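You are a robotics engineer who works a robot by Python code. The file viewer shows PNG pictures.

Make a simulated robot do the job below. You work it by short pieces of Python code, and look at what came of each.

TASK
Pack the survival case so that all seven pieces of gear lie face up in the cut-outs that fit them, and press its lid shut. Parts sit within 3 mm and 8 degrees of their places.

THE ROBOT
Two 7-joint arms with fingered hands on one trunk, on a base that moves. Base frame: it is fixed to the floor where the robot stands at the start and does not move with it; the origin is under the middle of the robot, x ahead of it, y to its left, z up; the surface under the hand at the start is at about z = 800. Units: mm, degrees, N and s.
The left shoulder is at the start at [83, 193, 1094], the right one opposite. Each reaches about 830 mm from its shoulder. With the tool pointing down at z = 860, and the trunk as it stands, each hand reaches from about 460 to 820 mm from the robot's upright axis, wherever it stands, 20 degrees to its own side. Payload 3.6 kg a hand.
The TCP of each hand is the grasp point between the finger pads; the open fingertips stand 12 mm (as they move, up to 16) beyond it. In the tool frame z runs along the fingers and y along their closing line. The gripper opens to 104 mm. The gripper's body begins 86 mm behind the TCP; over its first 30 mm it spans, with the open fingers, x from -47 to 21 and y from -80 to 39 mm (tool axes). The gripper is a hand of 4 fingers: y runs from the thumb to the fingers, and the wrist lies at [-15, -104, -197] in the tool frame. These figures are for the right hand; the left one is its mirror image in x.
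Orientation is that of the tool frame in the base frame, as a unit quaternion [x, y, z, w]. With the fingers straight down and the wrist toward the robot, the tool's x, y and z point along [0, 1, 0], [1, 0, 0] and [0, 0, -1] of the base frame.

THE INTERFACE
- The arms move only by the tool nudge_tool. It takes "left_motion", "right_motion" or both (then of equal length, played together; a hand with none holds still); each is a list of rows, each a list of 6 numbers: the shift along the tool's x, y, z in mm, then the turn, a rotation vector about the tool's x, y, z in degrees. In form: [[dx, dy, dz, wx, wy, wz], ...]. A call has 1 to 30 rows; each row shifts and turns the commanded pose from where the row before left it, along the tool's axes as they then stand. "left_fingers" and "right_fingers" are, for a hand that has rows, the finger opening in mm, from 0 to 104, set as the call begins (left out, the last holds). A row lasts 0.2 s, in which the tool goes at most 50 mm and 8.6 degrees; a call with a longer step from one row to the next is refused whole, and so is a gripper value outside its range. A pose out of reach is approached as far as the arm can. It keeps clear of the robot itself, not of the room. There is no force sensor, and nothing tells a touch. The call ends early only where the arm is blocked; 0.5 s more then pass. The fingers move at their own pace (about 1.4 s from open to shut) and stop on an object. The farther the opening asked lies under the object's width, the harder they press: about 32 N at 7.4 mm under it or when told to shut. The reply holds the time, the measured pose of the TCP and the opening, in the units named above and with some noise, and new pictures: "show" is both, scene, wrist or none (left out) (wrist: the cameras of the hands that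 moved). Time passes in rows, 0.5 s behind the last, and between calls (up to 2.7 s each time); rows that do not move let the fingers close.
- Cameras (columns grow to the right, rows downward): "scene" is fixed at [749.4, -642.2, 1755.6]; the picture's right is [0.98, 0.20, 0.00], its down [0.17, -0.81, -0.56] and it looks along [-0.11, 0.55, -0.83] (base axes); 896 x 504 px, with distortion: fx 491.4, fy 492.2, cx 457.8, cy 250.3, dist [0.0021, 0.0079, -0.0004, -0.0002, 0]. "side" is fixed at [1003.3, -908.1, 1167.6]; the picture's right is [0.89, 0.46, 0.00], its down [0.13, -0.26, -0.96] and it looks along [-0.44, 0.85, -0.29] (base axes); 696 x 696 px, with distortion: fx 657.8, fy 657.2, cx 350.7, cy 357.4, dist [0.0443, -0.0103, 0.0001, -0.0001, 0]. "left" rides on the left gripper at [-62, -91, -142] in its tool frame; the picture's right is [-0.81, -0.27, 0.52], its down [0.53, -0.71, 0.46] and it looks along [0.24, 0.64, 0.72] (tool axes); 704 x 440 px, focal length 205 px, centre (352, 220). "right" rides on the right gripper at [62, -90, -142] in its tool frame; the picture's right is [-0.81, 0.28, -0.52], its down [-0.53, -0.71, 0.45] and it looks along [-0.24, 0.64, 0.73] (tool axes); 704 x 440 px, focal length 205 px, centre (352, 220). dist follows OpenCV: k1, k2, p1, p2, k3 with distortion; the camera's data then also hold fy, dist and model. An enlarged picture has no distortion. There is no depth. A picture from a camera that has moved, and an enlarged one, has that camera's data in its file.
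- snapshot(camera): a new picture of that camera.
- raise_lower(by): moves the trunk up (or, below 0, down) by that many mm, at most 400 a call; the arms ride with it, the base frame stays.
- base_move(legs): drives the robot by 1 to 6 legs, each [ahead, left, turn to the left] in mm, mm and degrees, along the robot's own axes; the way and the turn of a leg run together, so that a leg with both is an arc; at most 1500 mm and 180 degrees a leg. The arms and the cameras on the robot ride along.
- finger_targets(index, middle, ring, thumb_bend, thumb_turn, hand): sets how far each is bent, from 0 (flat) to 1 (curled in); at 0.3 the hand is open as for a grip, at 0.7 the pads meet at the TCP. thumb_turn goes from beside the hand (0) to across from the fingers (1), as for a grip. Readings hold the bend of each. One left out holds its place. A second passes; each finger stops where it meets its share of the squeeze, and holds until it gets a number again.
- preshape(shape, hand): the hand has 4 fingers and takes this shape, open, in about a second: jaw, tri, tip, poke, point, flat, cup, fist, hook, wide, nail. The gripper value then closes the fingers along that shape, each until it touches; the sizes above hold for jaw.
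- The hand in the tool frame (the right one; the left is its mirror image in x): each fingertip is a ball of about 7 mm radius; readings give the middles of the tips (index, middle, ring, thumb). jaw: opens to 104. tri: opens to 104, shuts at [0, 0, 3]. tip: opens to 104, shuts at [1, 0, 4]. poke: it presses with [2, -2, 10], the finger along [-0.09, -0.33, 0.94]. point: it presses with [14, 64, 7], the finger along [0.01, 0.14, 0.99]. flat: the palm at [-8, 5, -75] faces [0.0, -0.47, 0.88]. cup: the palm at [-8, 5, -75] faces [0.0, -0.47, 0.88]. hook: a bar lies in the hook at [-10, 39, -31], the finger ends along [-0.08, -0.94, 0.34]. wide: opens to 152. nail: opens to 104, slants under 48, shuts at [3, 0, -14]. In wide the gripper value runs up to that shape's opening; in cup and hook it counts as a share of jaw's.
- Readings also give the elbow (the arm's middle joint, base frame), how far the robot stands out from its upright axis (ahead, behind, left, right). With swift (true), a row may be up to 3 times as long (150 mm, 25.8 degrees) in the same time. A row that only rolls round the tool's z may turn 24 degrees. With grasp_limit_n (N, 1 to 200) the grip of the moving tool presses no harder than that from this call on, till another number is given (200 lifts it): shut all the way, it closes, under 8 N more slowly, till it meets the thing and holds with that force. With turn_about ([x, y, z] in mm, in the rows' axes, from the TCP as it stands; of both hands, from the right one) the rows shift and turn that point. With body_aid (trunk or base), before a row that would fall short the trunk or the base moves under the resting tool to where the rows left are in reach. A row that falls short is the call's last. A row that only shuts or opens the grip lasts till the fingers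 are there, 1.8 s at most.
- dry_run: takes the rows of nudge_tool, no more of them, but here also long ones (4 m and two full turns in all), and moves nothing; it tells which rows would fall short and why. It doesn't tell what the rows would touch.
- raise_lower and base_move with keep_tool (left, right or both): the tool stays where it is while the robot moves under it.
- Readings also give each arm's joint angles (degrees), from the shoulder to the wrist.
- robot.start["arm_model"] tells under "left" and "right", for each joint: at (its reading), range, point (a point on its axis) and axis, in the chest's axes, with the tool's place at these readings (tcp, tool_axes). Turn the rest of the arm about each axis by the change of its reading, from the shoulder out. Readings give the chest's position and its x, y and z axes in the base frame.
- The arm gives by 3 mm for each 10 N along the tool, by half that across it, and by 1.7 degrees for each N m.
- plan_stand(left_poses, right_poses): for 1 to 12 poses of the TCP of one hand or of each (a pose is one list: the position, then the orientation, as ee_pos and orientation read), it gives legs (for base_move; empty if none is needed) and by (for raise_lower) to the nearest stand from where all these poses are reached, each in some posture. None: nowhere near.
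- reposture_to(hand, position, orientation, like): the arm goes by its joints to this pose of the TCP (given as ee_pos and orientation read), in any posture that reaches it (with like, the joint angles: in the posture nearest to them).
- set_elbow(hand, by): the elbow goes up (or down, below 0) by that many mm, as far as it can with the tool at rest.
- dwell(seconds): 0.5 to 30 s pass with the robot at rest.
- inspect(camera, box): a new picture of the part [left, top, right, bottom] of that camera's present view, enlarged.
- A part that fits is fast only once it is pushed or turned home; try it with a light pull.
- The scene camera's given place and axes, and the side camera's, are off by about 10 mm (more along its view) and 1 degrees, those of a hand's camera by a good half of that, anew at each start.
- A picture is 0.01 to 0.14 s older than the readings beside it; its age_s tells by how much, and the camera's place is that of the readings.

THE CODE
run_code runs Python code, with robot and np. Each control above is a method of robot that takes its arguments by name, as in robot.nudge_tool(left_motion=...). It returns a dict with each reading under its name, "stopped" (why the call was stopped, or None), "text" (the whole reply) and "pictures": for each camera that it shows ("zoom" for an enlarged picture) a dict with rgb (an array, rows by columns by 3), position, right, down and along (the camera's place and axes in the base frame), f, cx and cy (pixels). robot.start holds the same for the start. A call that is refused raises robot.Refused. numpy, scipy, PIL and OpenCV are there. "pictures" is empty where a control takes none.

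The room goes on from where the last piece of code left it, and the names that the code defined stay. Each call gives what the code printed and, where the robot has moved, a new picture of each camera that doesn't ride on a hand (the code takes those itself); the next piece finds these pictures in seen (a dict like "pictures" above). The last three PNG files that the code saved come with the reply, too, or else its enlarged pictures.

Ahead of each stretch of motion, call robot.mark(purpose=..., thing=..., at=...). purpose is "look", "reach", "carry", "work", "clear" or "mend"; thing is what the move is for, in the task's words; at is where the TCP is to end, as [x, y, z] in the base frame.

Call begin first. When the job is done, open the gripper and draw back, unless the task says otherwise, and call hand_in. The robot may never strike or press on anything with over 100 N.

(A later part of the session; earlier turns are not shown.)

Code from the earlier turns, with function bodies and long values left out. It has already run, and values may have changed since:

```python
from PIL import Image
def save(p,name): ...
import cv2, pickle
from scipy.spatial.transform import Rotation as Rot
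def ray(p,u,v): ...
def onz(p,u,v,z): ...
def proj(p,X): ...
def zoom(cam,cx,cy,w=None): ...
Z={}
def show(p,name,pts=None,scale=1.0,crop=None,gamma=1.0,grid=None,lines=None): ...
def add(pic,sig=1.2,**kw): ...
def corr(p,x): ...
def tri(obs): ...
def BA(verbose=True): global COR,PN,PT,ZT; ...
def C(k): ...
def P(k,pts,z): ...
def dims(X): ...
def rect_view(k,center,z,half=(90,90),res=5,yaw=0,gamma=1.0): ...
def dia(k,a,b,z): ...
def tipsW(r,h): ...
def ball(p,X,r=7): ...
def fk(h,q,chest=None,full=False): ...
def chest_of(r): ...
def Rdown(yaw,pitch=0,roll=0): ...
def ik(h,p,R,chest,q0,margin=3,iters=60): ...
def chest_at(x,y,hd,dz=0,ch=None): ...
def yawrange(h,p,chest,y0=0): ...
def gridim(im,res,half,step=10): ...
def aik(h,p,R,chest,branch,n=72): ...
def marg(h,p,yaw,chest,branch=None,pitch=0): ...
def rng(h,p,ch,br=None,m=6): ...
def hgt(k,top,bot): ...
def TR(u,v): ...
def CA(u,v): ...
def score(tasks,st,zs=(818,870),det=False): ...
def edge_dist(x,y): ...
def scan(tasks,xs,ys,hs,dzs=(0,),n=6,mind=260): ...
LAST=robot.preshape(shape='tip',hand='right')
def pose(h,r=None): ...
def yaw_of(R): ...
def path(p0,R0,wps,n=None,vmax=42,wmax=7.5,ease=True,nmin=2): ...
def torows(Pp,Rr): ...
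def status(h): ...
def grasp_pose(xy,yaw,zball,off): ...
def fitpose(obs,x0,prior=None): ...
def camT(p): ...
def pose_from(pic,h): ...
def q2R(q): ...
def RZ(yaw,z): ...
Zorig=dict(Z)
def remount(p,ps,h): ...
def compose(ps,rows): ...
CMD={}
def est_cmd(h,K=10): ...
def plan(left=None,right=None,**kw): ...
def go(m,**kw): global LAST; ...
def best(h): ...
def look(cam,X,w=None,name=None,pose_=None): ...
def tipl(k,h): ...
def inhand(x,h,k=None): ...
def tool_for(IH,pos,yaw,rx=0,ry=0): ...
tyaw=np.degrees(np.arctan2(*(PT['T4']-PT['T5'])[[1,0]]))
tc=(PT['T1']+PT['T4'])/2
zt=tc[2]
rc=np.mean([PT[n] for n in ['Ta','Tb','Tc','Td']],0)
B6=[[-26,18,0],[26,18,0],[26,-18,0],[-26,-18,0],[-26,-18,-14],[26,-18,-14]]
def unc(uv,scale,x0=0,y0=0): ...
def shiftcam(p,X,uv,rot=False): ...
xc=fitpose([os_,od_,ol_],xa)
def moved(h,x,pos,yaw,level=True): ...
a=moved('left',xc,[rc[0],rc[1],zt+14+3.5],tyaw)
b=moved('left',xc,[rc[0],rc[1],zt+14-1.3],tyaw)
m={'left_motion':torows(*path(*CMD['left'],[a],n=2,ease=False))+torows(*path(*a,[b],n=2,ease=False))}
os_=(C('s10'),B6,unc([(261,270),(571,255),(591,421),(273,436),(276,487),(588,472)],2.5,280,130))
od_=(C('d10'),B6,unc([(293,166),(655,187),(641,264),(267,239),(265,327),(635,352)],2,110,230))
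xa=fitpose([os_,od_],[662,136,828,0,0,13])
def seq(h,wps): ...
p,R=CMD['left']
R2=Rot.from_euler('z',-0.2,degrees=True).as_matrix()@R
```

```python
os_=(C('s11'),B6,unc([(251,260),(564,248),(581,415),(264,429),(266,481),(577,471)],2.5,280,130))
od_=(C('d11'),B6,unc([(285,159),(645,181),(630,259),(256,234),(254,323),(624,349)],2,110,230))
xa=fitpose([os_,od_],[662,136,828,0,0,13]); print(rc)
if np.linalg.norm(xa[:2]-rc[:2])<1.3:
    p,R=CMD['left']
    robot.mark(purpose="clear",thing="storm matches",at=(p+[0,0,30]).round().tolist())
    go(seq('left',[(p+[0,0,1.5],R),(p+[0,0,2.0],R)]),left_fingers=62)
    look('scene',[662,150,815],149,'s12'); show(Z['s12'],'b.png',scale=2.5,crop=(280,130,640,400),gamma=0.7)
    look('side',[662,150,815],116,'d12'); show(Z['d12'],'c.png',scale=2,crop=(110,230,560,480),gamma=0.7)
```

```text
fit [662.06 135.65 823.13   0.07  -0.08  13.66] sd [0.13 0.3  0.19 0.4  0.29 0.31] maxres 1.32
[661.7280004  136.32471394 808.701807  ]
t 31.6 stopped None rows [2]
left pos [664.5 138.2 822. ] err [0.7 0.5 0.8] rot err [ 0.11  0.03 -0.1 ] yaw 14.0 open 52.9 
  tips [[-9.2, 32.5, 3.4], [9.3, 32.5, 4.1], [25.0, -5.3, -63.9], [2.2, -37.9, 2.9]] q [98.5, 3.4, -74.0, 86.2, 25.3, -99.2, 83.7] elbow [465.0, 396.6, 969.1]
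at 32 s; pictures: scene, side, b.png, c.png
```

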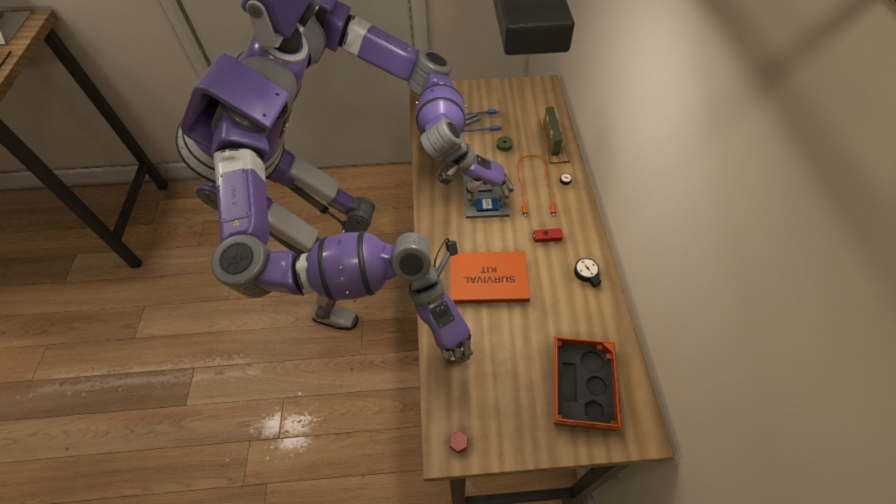

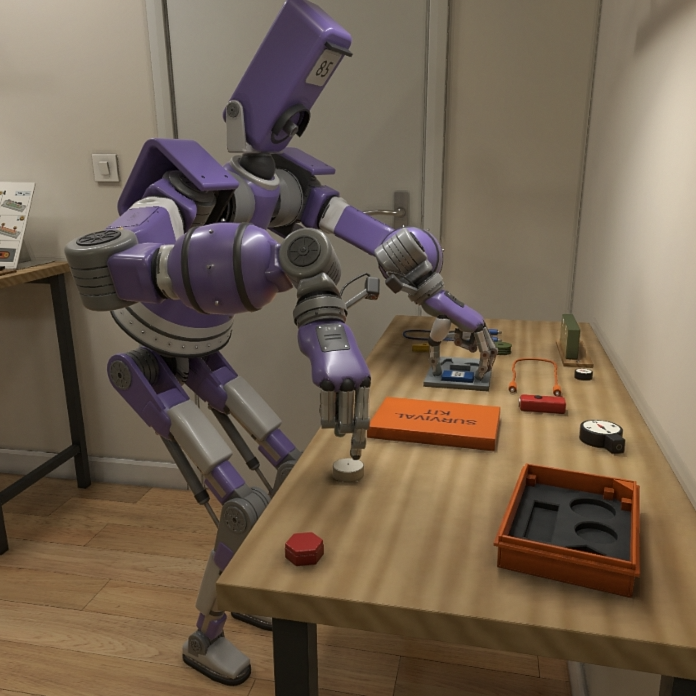

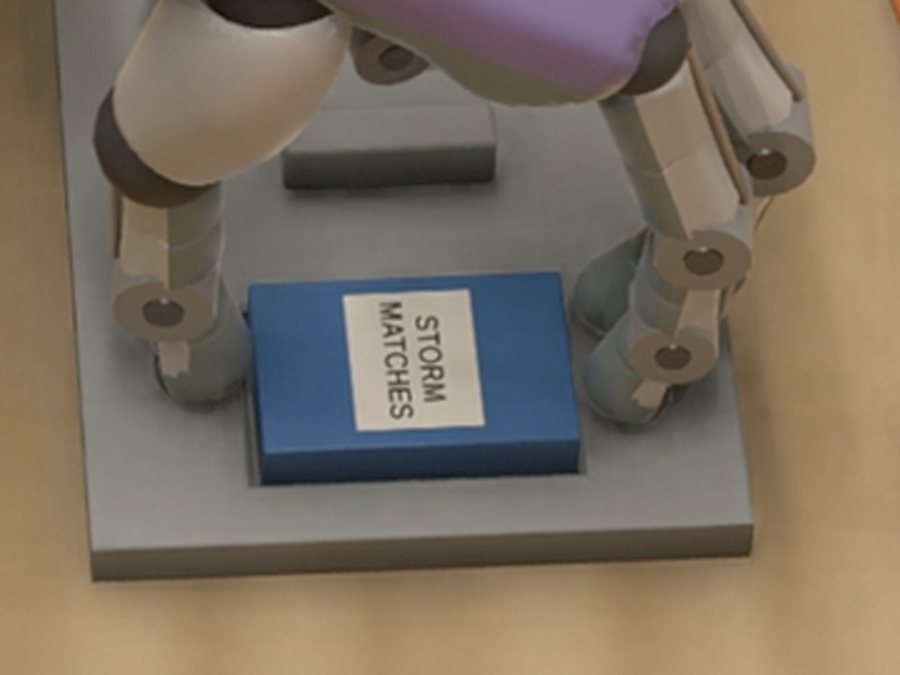

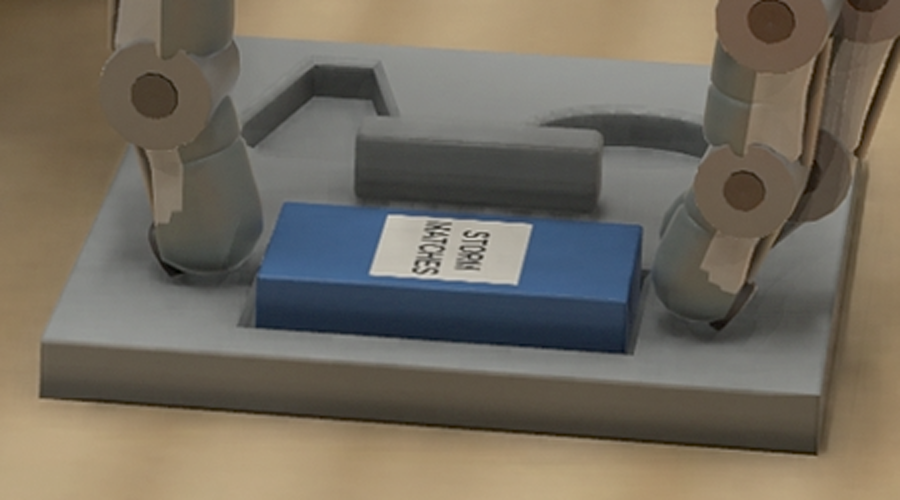

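```python
x=fitpose([(C('s12'),B6[:4],unc([(248,285),(560,271),(580,440),(261,453)],2.5,280,130)),(C('d12'),B6[:4],unc([(283,202),(641,225),(627,303),(256,279)],2,110,230))],[662,136,816,0,0,13])
def chest_now(): return chest_of(LAST)
bt=PT['btn']; print(bt,[ (y,round(marg('left',[bt[0],bt[1],815],y,chest_now())),round(marg('left',TR(20,38)+[822],y,chest_now()))) for y in (-20,-10,0,10)])
Rg=Rdown(-5,-1.2); ph=np.array([bt[0],bt[1],832])-Rg@np.array([0,-1.0,3.9])
p,R=CMD['left']
m=plan(left=[(p+[0,0,22],R),([760,205,865],Rdown(4,-1.2)),(ph+[-4,-2,14],Rg),(ph,Rg)],vmax=38)
print(robot.dry_run(**m)['text'].split('\n')[0])
robot.mark(purpose="reach",thing="button compass",at=[848,263,812])
m1={'left_motion':m['left_motion'][:2]}; print(compose(CMD['left'],m1['left_motion'])[0],len(m['left_motion']))
```

```text
fit [661.77 136.27 816.11   0.44  -0.1   13.94] sd [0.15 0.37 0.23 0.44 0.34 0.34] maxres 0.94
[848.24854742 262.81917589 812.88174335] [(-20, 13, 41), (-10, 16, 41), (0, 17, 42), (10, 14, 38)]
every row is in reach
[668.48565726 141.05974676 849.37673453] 10
at 32 s; pictures: scene, side
```

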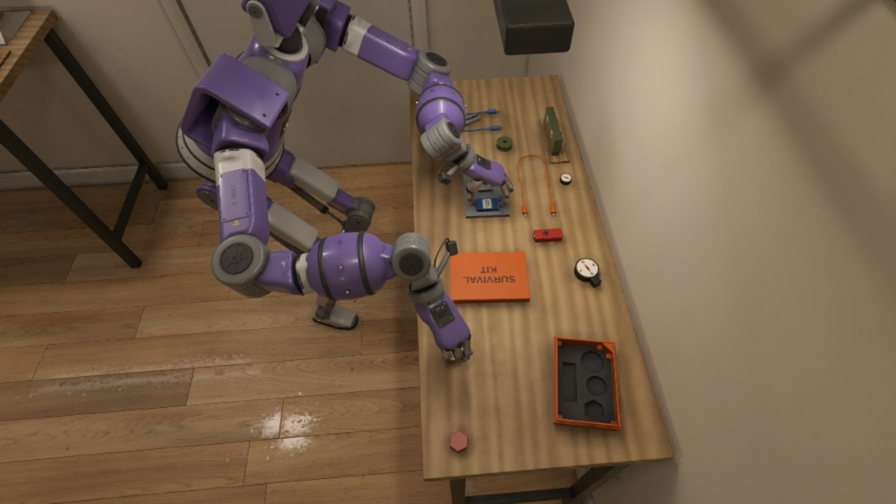

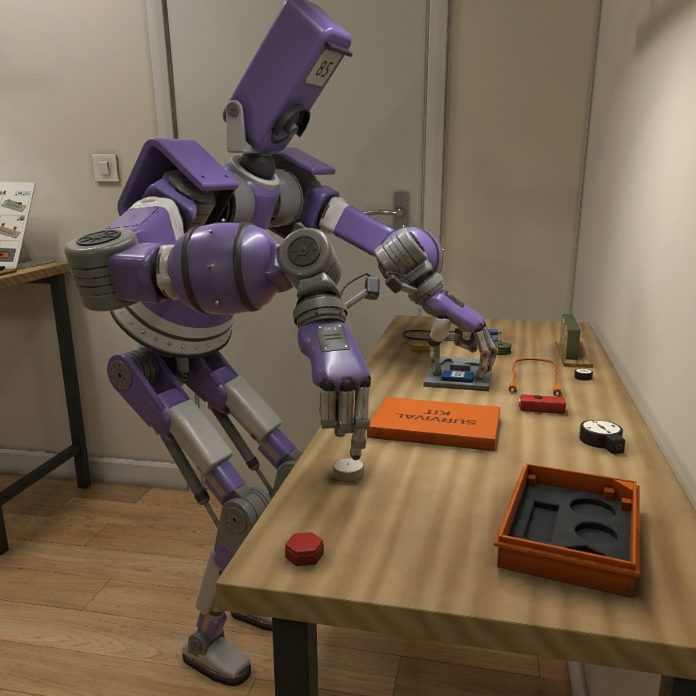

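```python
go(m,left_fingers=56)
look('left',bt,150,'l13_a'); show(Z['l13_a'],'a.png',scale=1.5,lines=tipl('l13_a','left'))
look('side',bt+[0,0,15],116,'d13'); show(Z['d13'],'b.png',lines=tipl('d13','left'),gamma=0.7)
look('scene',tc,149,'s13'); show(Z['s13'],'c.png',scale=1.5)
```

```text
t 34.1 stopped None rows [10]
left pos [848.3 262.5 837.3] err [-0.9 -0.2  1.4] rot err [ 0.05 -0.1   0.14] yaw -4.9 open 55.1 
  tips [[-9.0, 35.1, 4.3], [8.6, 35.3, 3.4], [25.0, -7.5, -55.2], [0.4, -35.2, 2.8]] q [107.7, 6.1, -63.5, 41.9, 43.1, -60.4, 30.5] elbow [480.3, 414.2, 1025.0]
at 34 s; pictures: scene, side, a.png, b.png, c.png
```

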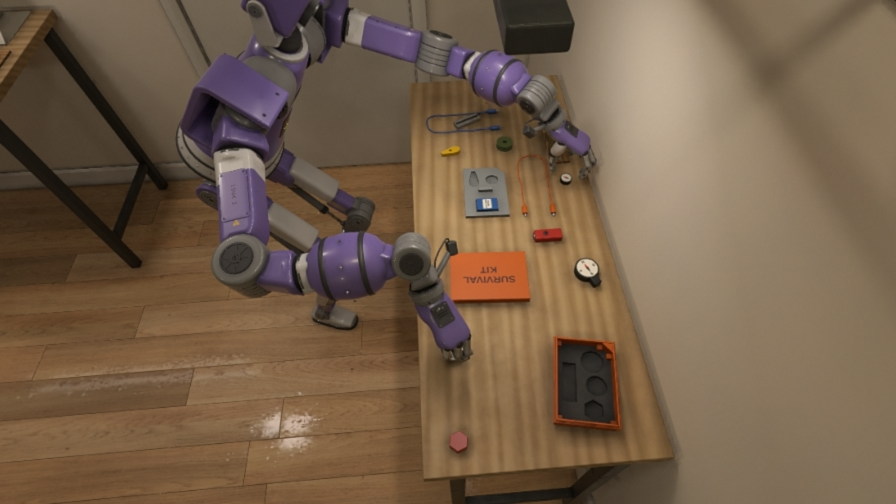

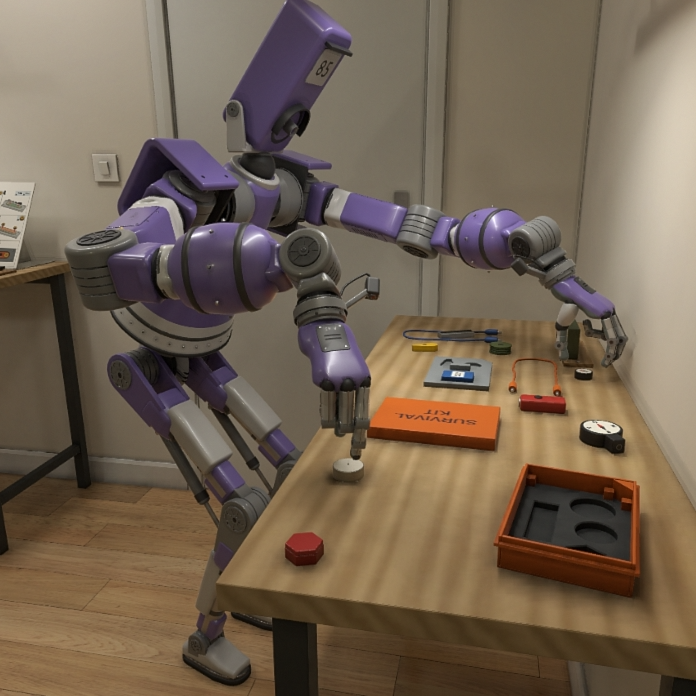

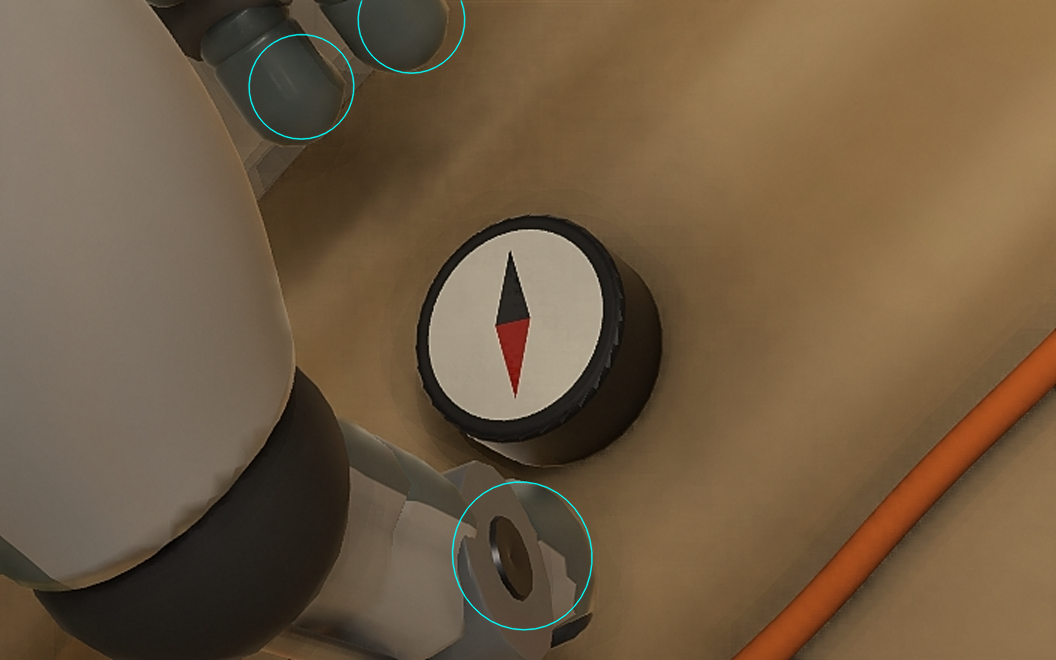

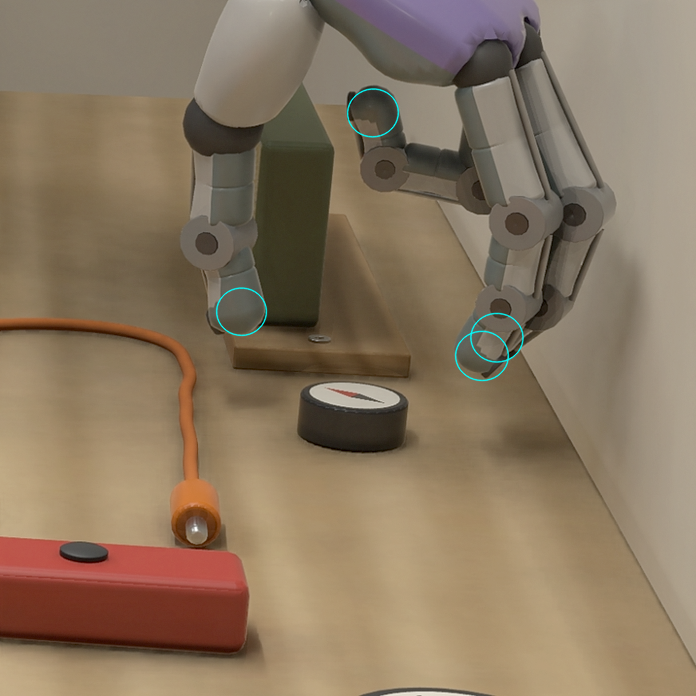

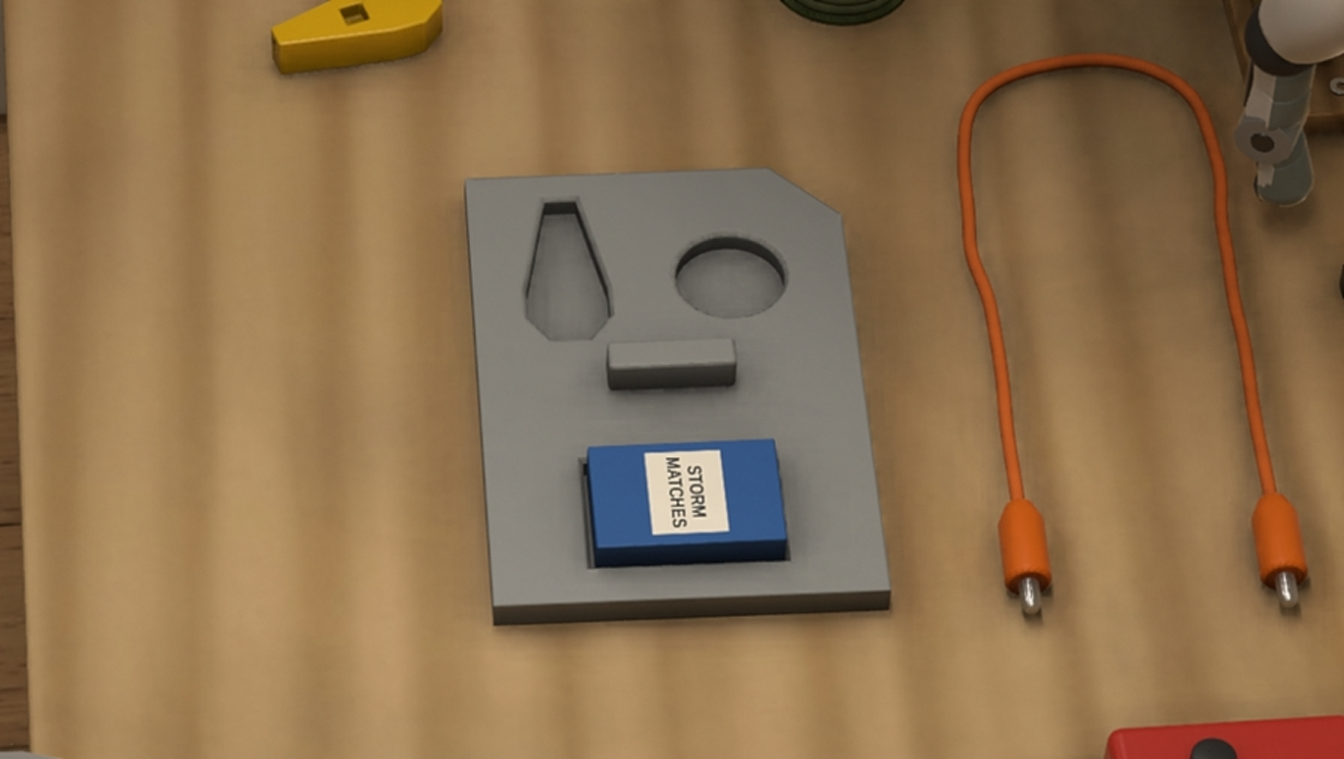

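```python
cb=P('l13_a',unc([(513,321)],1.5),812.7)[0]; print(cb.round(2),bt.round(2))
cb=(cb+bt)/2
Rg=Rdown(-5,-1.0); pg=np.array([cb[0],cb[1],808.3])-Rg@np.array([0.1,-0.6,3.9]); print(pg)
go(plan(left=[(pg+[0,0,8],Rg),(pg,Rg)],vmax=8),left_fingers=39)
go({'left_motion':[[0]*6]},left_fingers=0,grasp_limit_n=4)
look('left',bt,130,'l14_a'); show(Z['l14_a'],'a.png',scale=1.5,lines=tipl('l14_a','left'),gamma=0.7)
look('side',bt,116,'d14'); show(Z['d14'],'b.png',scale=2.5,crop=(170,200,530,450),gamma=0.6)
```

```text
[849.38 262.22 812.7 ] [848.25 262.82 812.88]
[849.3377131  262.37536424 812.20987745]
t 35.4 stopped None rows [4]
left pos [850.7 262.7 811.9] err [ 1.4  0.3 -0.3] rot err [ 0.03 -0.3   0.13] yaw -4.9 open 37.3 
  tips [[-8.7, 26.0, 3.7], [9.1, 25.2, 3.2], [24.8, -6.8, -55.8], [0.7, -24.7, 2.5]] q [106.0, 4.5, -63.5, 38.2, 42.2, -56.9, 29.6] elbow [479.9, 403.3, 1015.8]
t 36.7 stopped None rows [1]
left pos [850.3 262.6 812.2] err [ 1.   0.2 -0. ] rot err [-0.05 -0.22  0.13] yaw -4.9 open 24.7 
  tips [[-8.9, 18.4, 4.3], [8.2, 16.8, 2.9], [24.8, -6.8, -55.8], [0.4, -22.2, 3.5]] q [106.0, 4.5, -63.5, 38.2, 42.3, -57.0, 29.6] elbow [480.4, 405.3, 1018.7]
at 37 s; pictures: scene, side, a.png, b.png
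```

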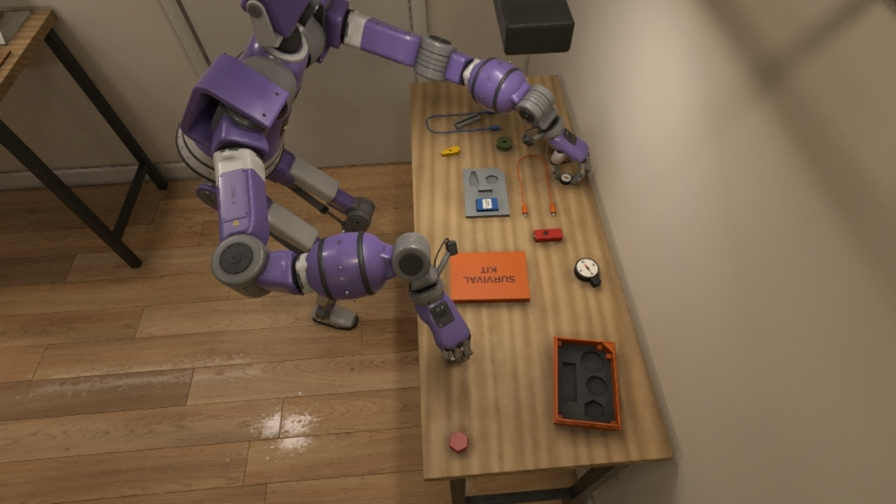

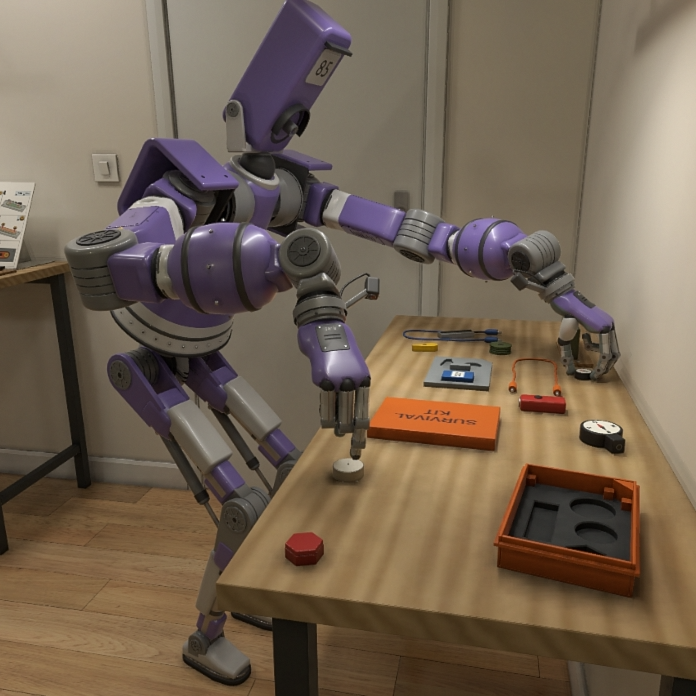

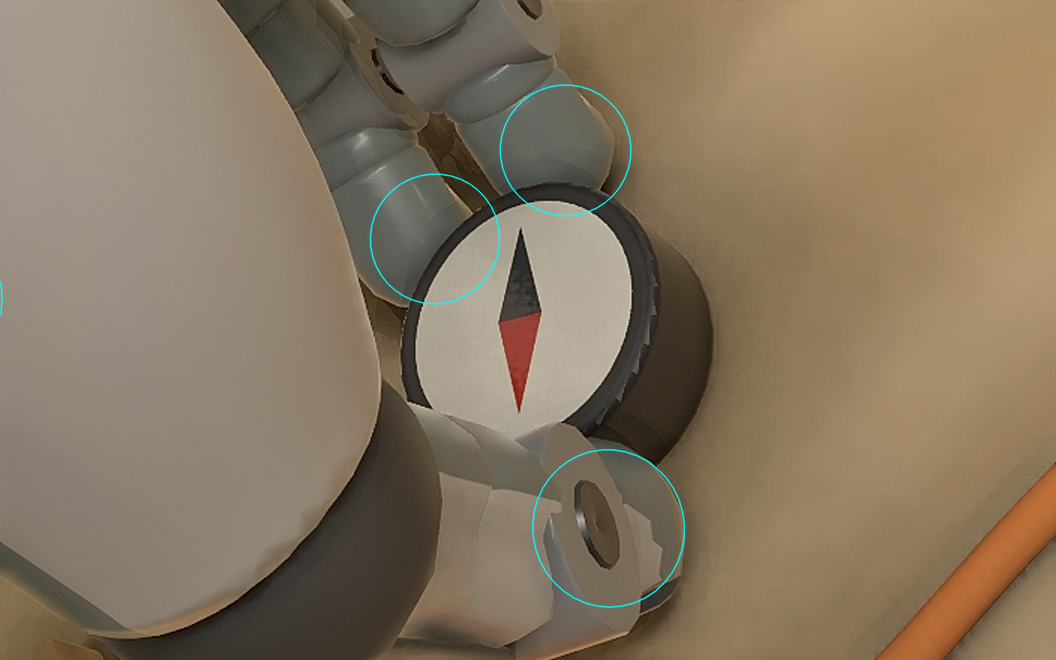

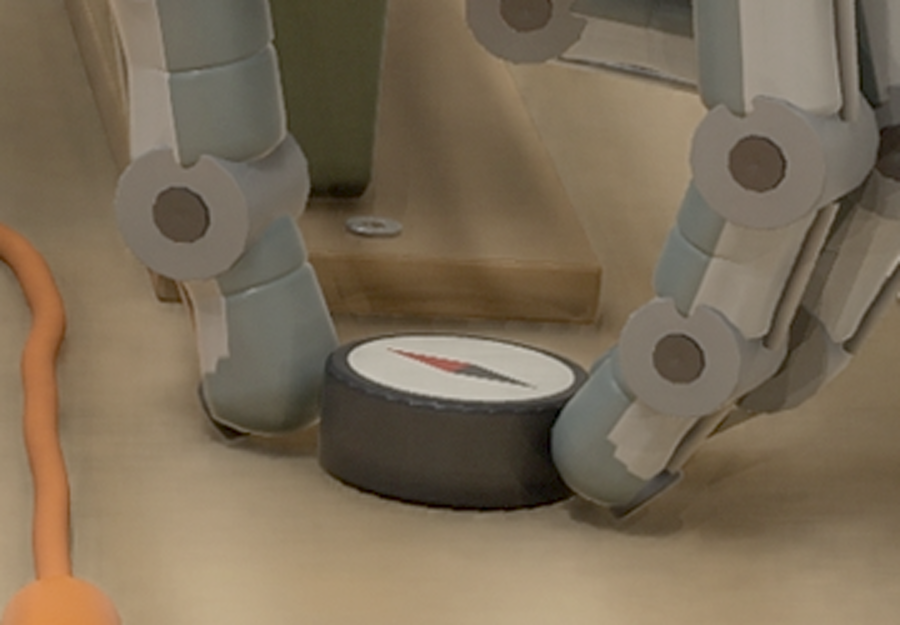

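```python
p0,R0=CMD['left']
robot.mark(purpose="carry",thing="button compass",at=[660,224,820])
go({'left_motion':torows(*path(p0,R0,[(p0+[0,0,24],R0)],n=3,ease=False))})
look('left',np.array(LAST['left_ee_pos']),130,'l15_a'); show(Z['l15_a'],'a.png',scale=1.5,gamma=0.7)
look('side',LAST['left_ee_pos'],116,'d15'); show(Z['d15'],'b.png',scale=2.5,crop=(170,200,530,450),gamma=0.6)
```

```text
t 37.7 stopped None rows [3]
left pos [850.9 263.8 835.6] err [ 1.6  1.4 -0.6] rot err [ 0.04 -0.14  0.13] yaw -4.9 open 23.9 
  tips [[-8.9, 18.4, 4.3], [8.2, 16.8, 2.9], [25.3, -5.7, -61.2], [0.5, -20.6, 2.5]] q [108.4, 5.5, -65.2, 40.0, 44.6, -59.3, 30.3] elbow [478.9, 410.0, 1027.4]
at 38 s; pictures: scene, side, a.png, b.png
```

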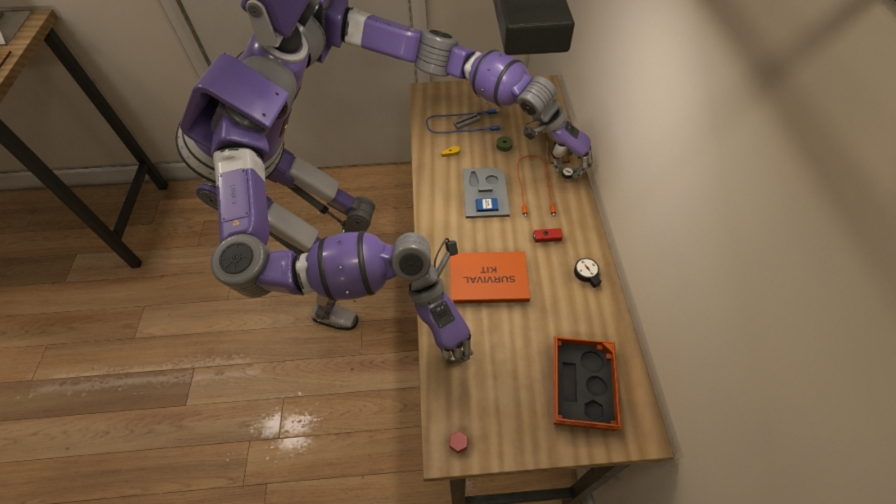

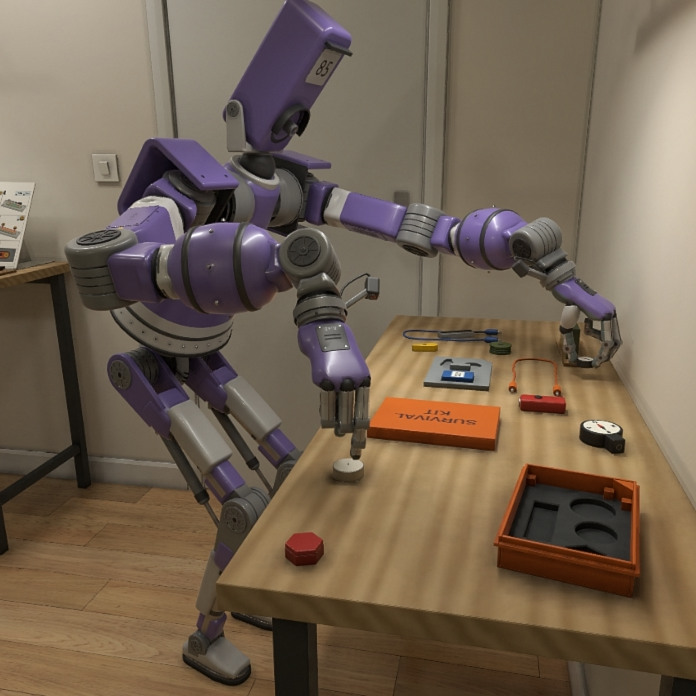

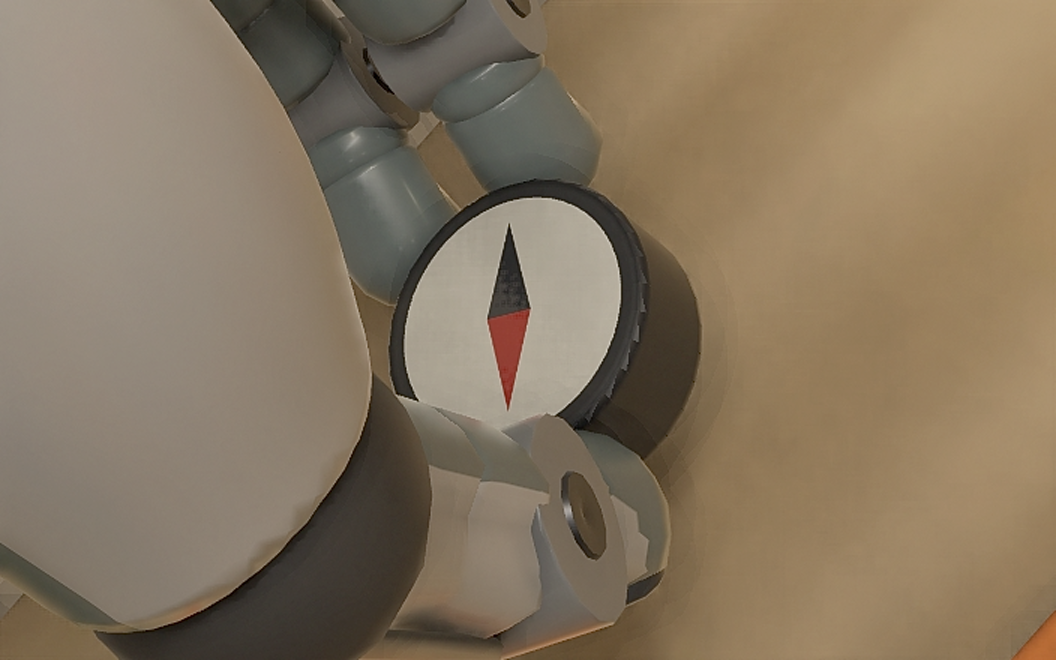

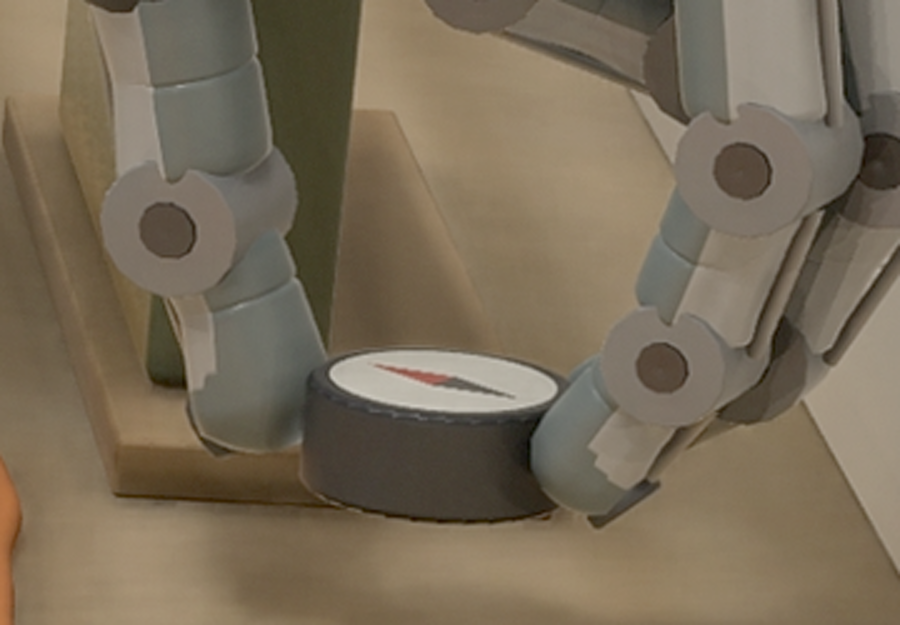

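```python
c14=P('l14_a',unc([(520,317)],1.5),812.7)[0]; IH=inhand(np.r_[c14,0,0,0],'left','l14_a'); print(c14,IH[0])
def trayfit(k,uv):
    X=P(k,uv,zt); M=np.array([PT[n] for n in ['T1','T2','T3','T4','T5']]); print((X-M).round(1)[:,:2].tolist()); return X
trayfit('s13',unc([(464,179),(766,168),(841,215),(890,591),(493,606)],1.5))
Image.fromarray(rect_view('s13',tc,zt,(65,90),6,tyaw)).save('c.png')
pk=np.array(TR(20.3,38.3)); print(pk)
tg=tool_for(IH,[pk[0],pk[1],zt+12+4],0); p0,R0=CMD['left']
m=plan(left=[([800,253,850],tg[1]),([690,230,848],tg[1]),(tg[0]+[0,0,8],tg[1])],vmax=34)
m['left_motion']+=torows(*path(tg[0]+[0,0,8],tg[1],[tg],n=2,ease=False))
go(m)
look('left',np.array(LAST['left_ee_pos'])+[0,0,-8],130,'l16_a'); show(Z['l16_a'],'a.png',scale=1.5,gamma=0.7)
look('scene',[pk[0],pk[1],815],149,'s16'); look('side',[pk[0],pk[1],815],116,'d16')
Image.fromarray(np.hstack([show(Z['s16'],None,scale=3,crop=(330,160,570,360),gamma=0.7),show(Z['d16'],None,scale=3,crop=(230,250,470,450),gamma=0.7)])).save('b.png')
```

```text
[849.79257438 262.78124759 812.7       ] [ 0.28982359 -0.04210149 -0.49621835]
[[-0.5, 0.4], [-0.4, 0.2], [-0.1, -0.1], [-0.4, -0.6], [-0.5, -0.3]]
[660.95479852 225.18222364]
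t 39.8 stopped None rows [9]
left pos [661.5 226.2 824.3] err [0.5 1.3 0.1] rot err [ 0.06 -0.03  0.07] yaw -4.9 open 23.9 
  tips [[-8.9, 18.4, 4.3], [8.2, 16.8, 2.9], [25.3, -5.7, -61.2], [0.5, -20.6, 2.5]] q [95.5, 24.3, -70.0, 103.6, 32.3, -86.8, 64.5] elbow [445.3, 511.8, 964.5]
at 40 s; pictures: scene, side, c.png, a.png, b.png
```

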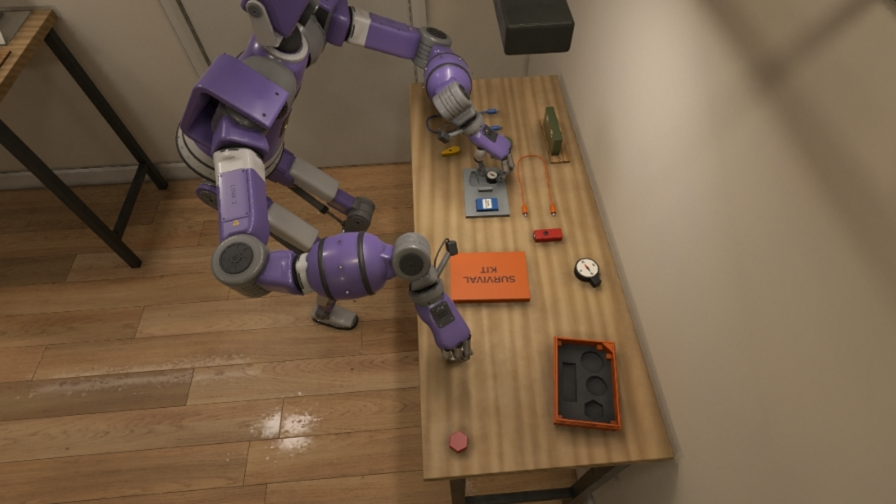

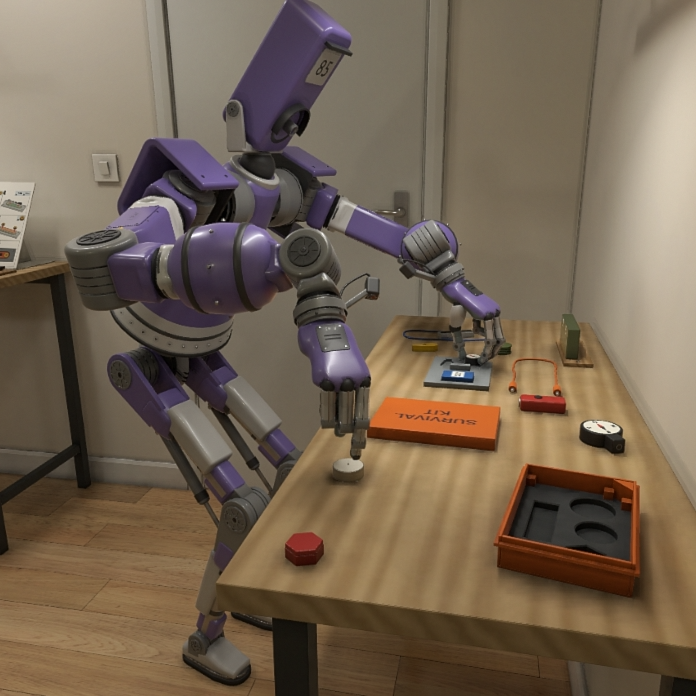

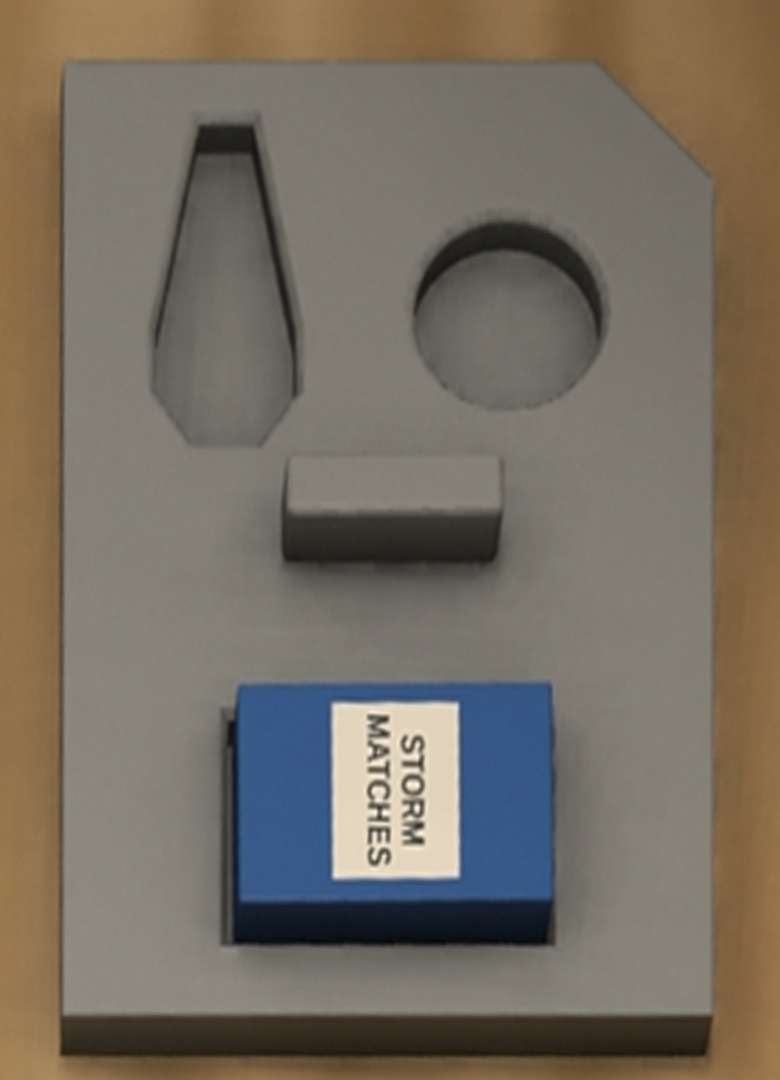

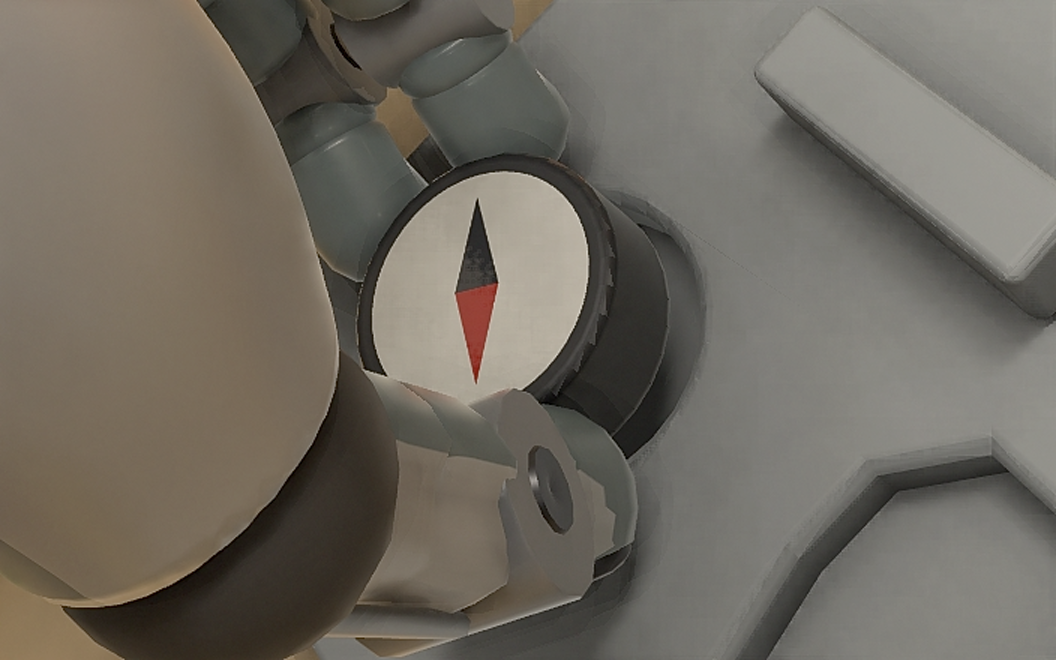

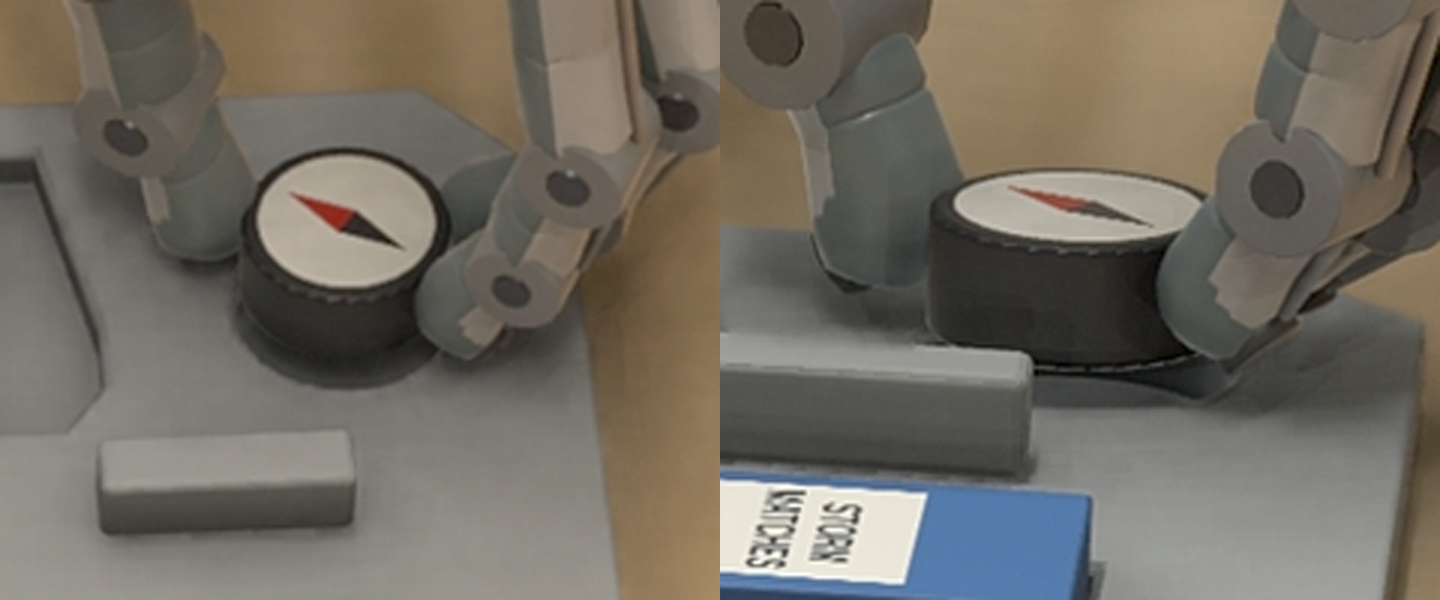

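```python
o=[(C('s16'),*unc((347,220),3,330,160)),(C('d16'),*unc((361,207),3,230,250)),(C('l16_a'),*unc((477,287),1.5))]
print(tri(o[:2]).round(2),tri(o).round(2),tri([o[0],o[2]]).round(2)); pk=np.array(TR(20.1,38.5)); print(pk)
print(P('s16',[o[0][1:]],824.8).round(2))
def circ(c,r,z,n=73):
    t=np.linspace(0,2*np.pi,n); return np.stack([c[0]+r*np.cos(t),c[1]+r*np.sin(t),np.full(n,z)],1)
show(Z['l16_a'],'a.png',scale=1.5,gamma=0.6,lines=[proj(C('l16_a'),circ(pk,16.7,zt))])
```

```text
[660.13 226.2  824.85] [660.55 225.28 825.65] [660.31 224.91 826.56]
[660.71321796 225.32932507]
[[660.03 226.19 824.8 ]]
at 40 s; pictures: a.png
```

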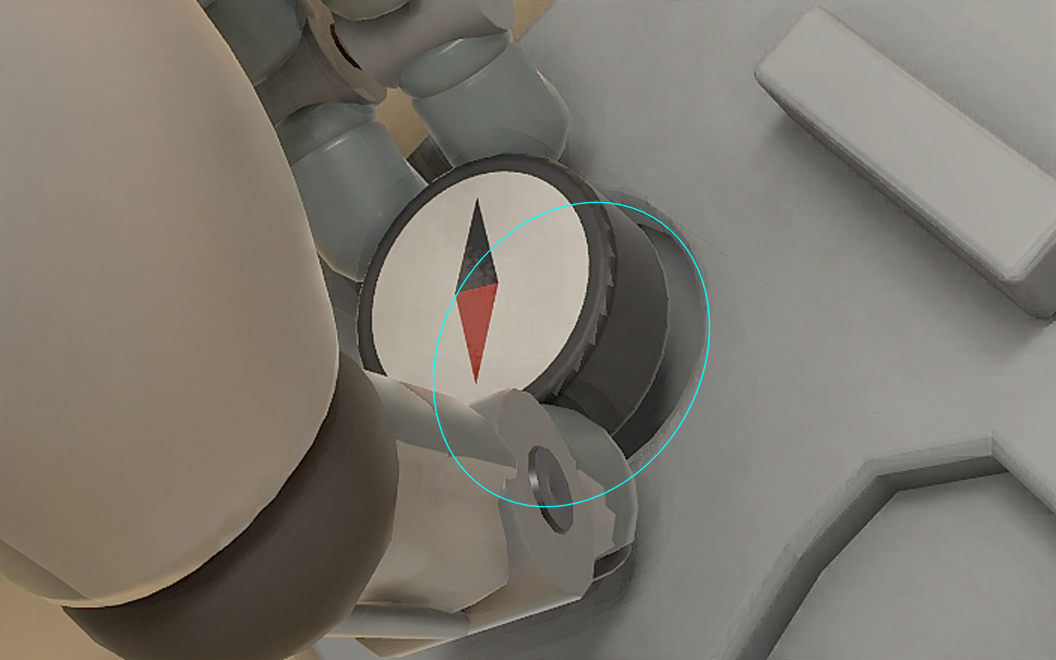

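```python
p,R=CMD['left']
go(seq('left',[(p+[0.7,-0.2,-2.2],R),(p+[0.7,-0.2,-4.2],R)]))
look('scene',[pk[0],pk[1],815],149,'s17'); look('side',[pk[0],pk[1],815],116,'d17'); look('left',np.array(LAST['left_ee_pos'])+[0,0,-8],130,'l17_a')
def dial(k,guess,rad=60):
    p=C(k); uv=proj(p,guess)[0]; im=p['rgb'].astype(int); H,W=im.shape[:2]
    yy,xx=np.mgrid[:H,:W]; mk=((im.min(2)>125)&(np.hypot(xx-uv[0],yy-uv[1])<rad)).astype(np.uint8)
    n,lab,st,_=cv2.connectedComponentsWithStats(mk); i=1+np.argmax(st[1:,4]); c=max(cv2.findContours((lab==i).astype(np.uint8),cv2.RETR_EXTERNAL,cv2.CHAIN_APPROX_NONE)[0],key=len)
    e=cv2.fitEllipse(cv2.convexHull(c)); return e
Image.fromarray(np.hstack([show(Z['s17'],None,scale=3,crop=(330,160,570,360),gamma=0.7),show(Z['d17'],None,scale=3,crop=(230,250,470,450),gamma=0.7)])).save('b.png')
show(Z['l17_a'],'a.png',scale=1.5,gamma=0.6)
```

```text
t 40.5 stopped None rows [2]
left pos [660.7 224.8 821.2] err [-1.   0.1  1.2] rot err [-0.1  -0.02  0.07] yaw -4.9 open 23.9 
  tips [[-8.9, 18.6, 3.7], [8.2, 16.8, 2.9], [25.3, -5.7, -61.2], [1.0, -20.8, 3.4]] q [95.2, 24.2, -70.2, 103.2, 32.0, -86.3, 64.4] elbow [444.1, 511.3, 963.3]
at 41 s; pictures: scene, side, b.png, a.png
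```

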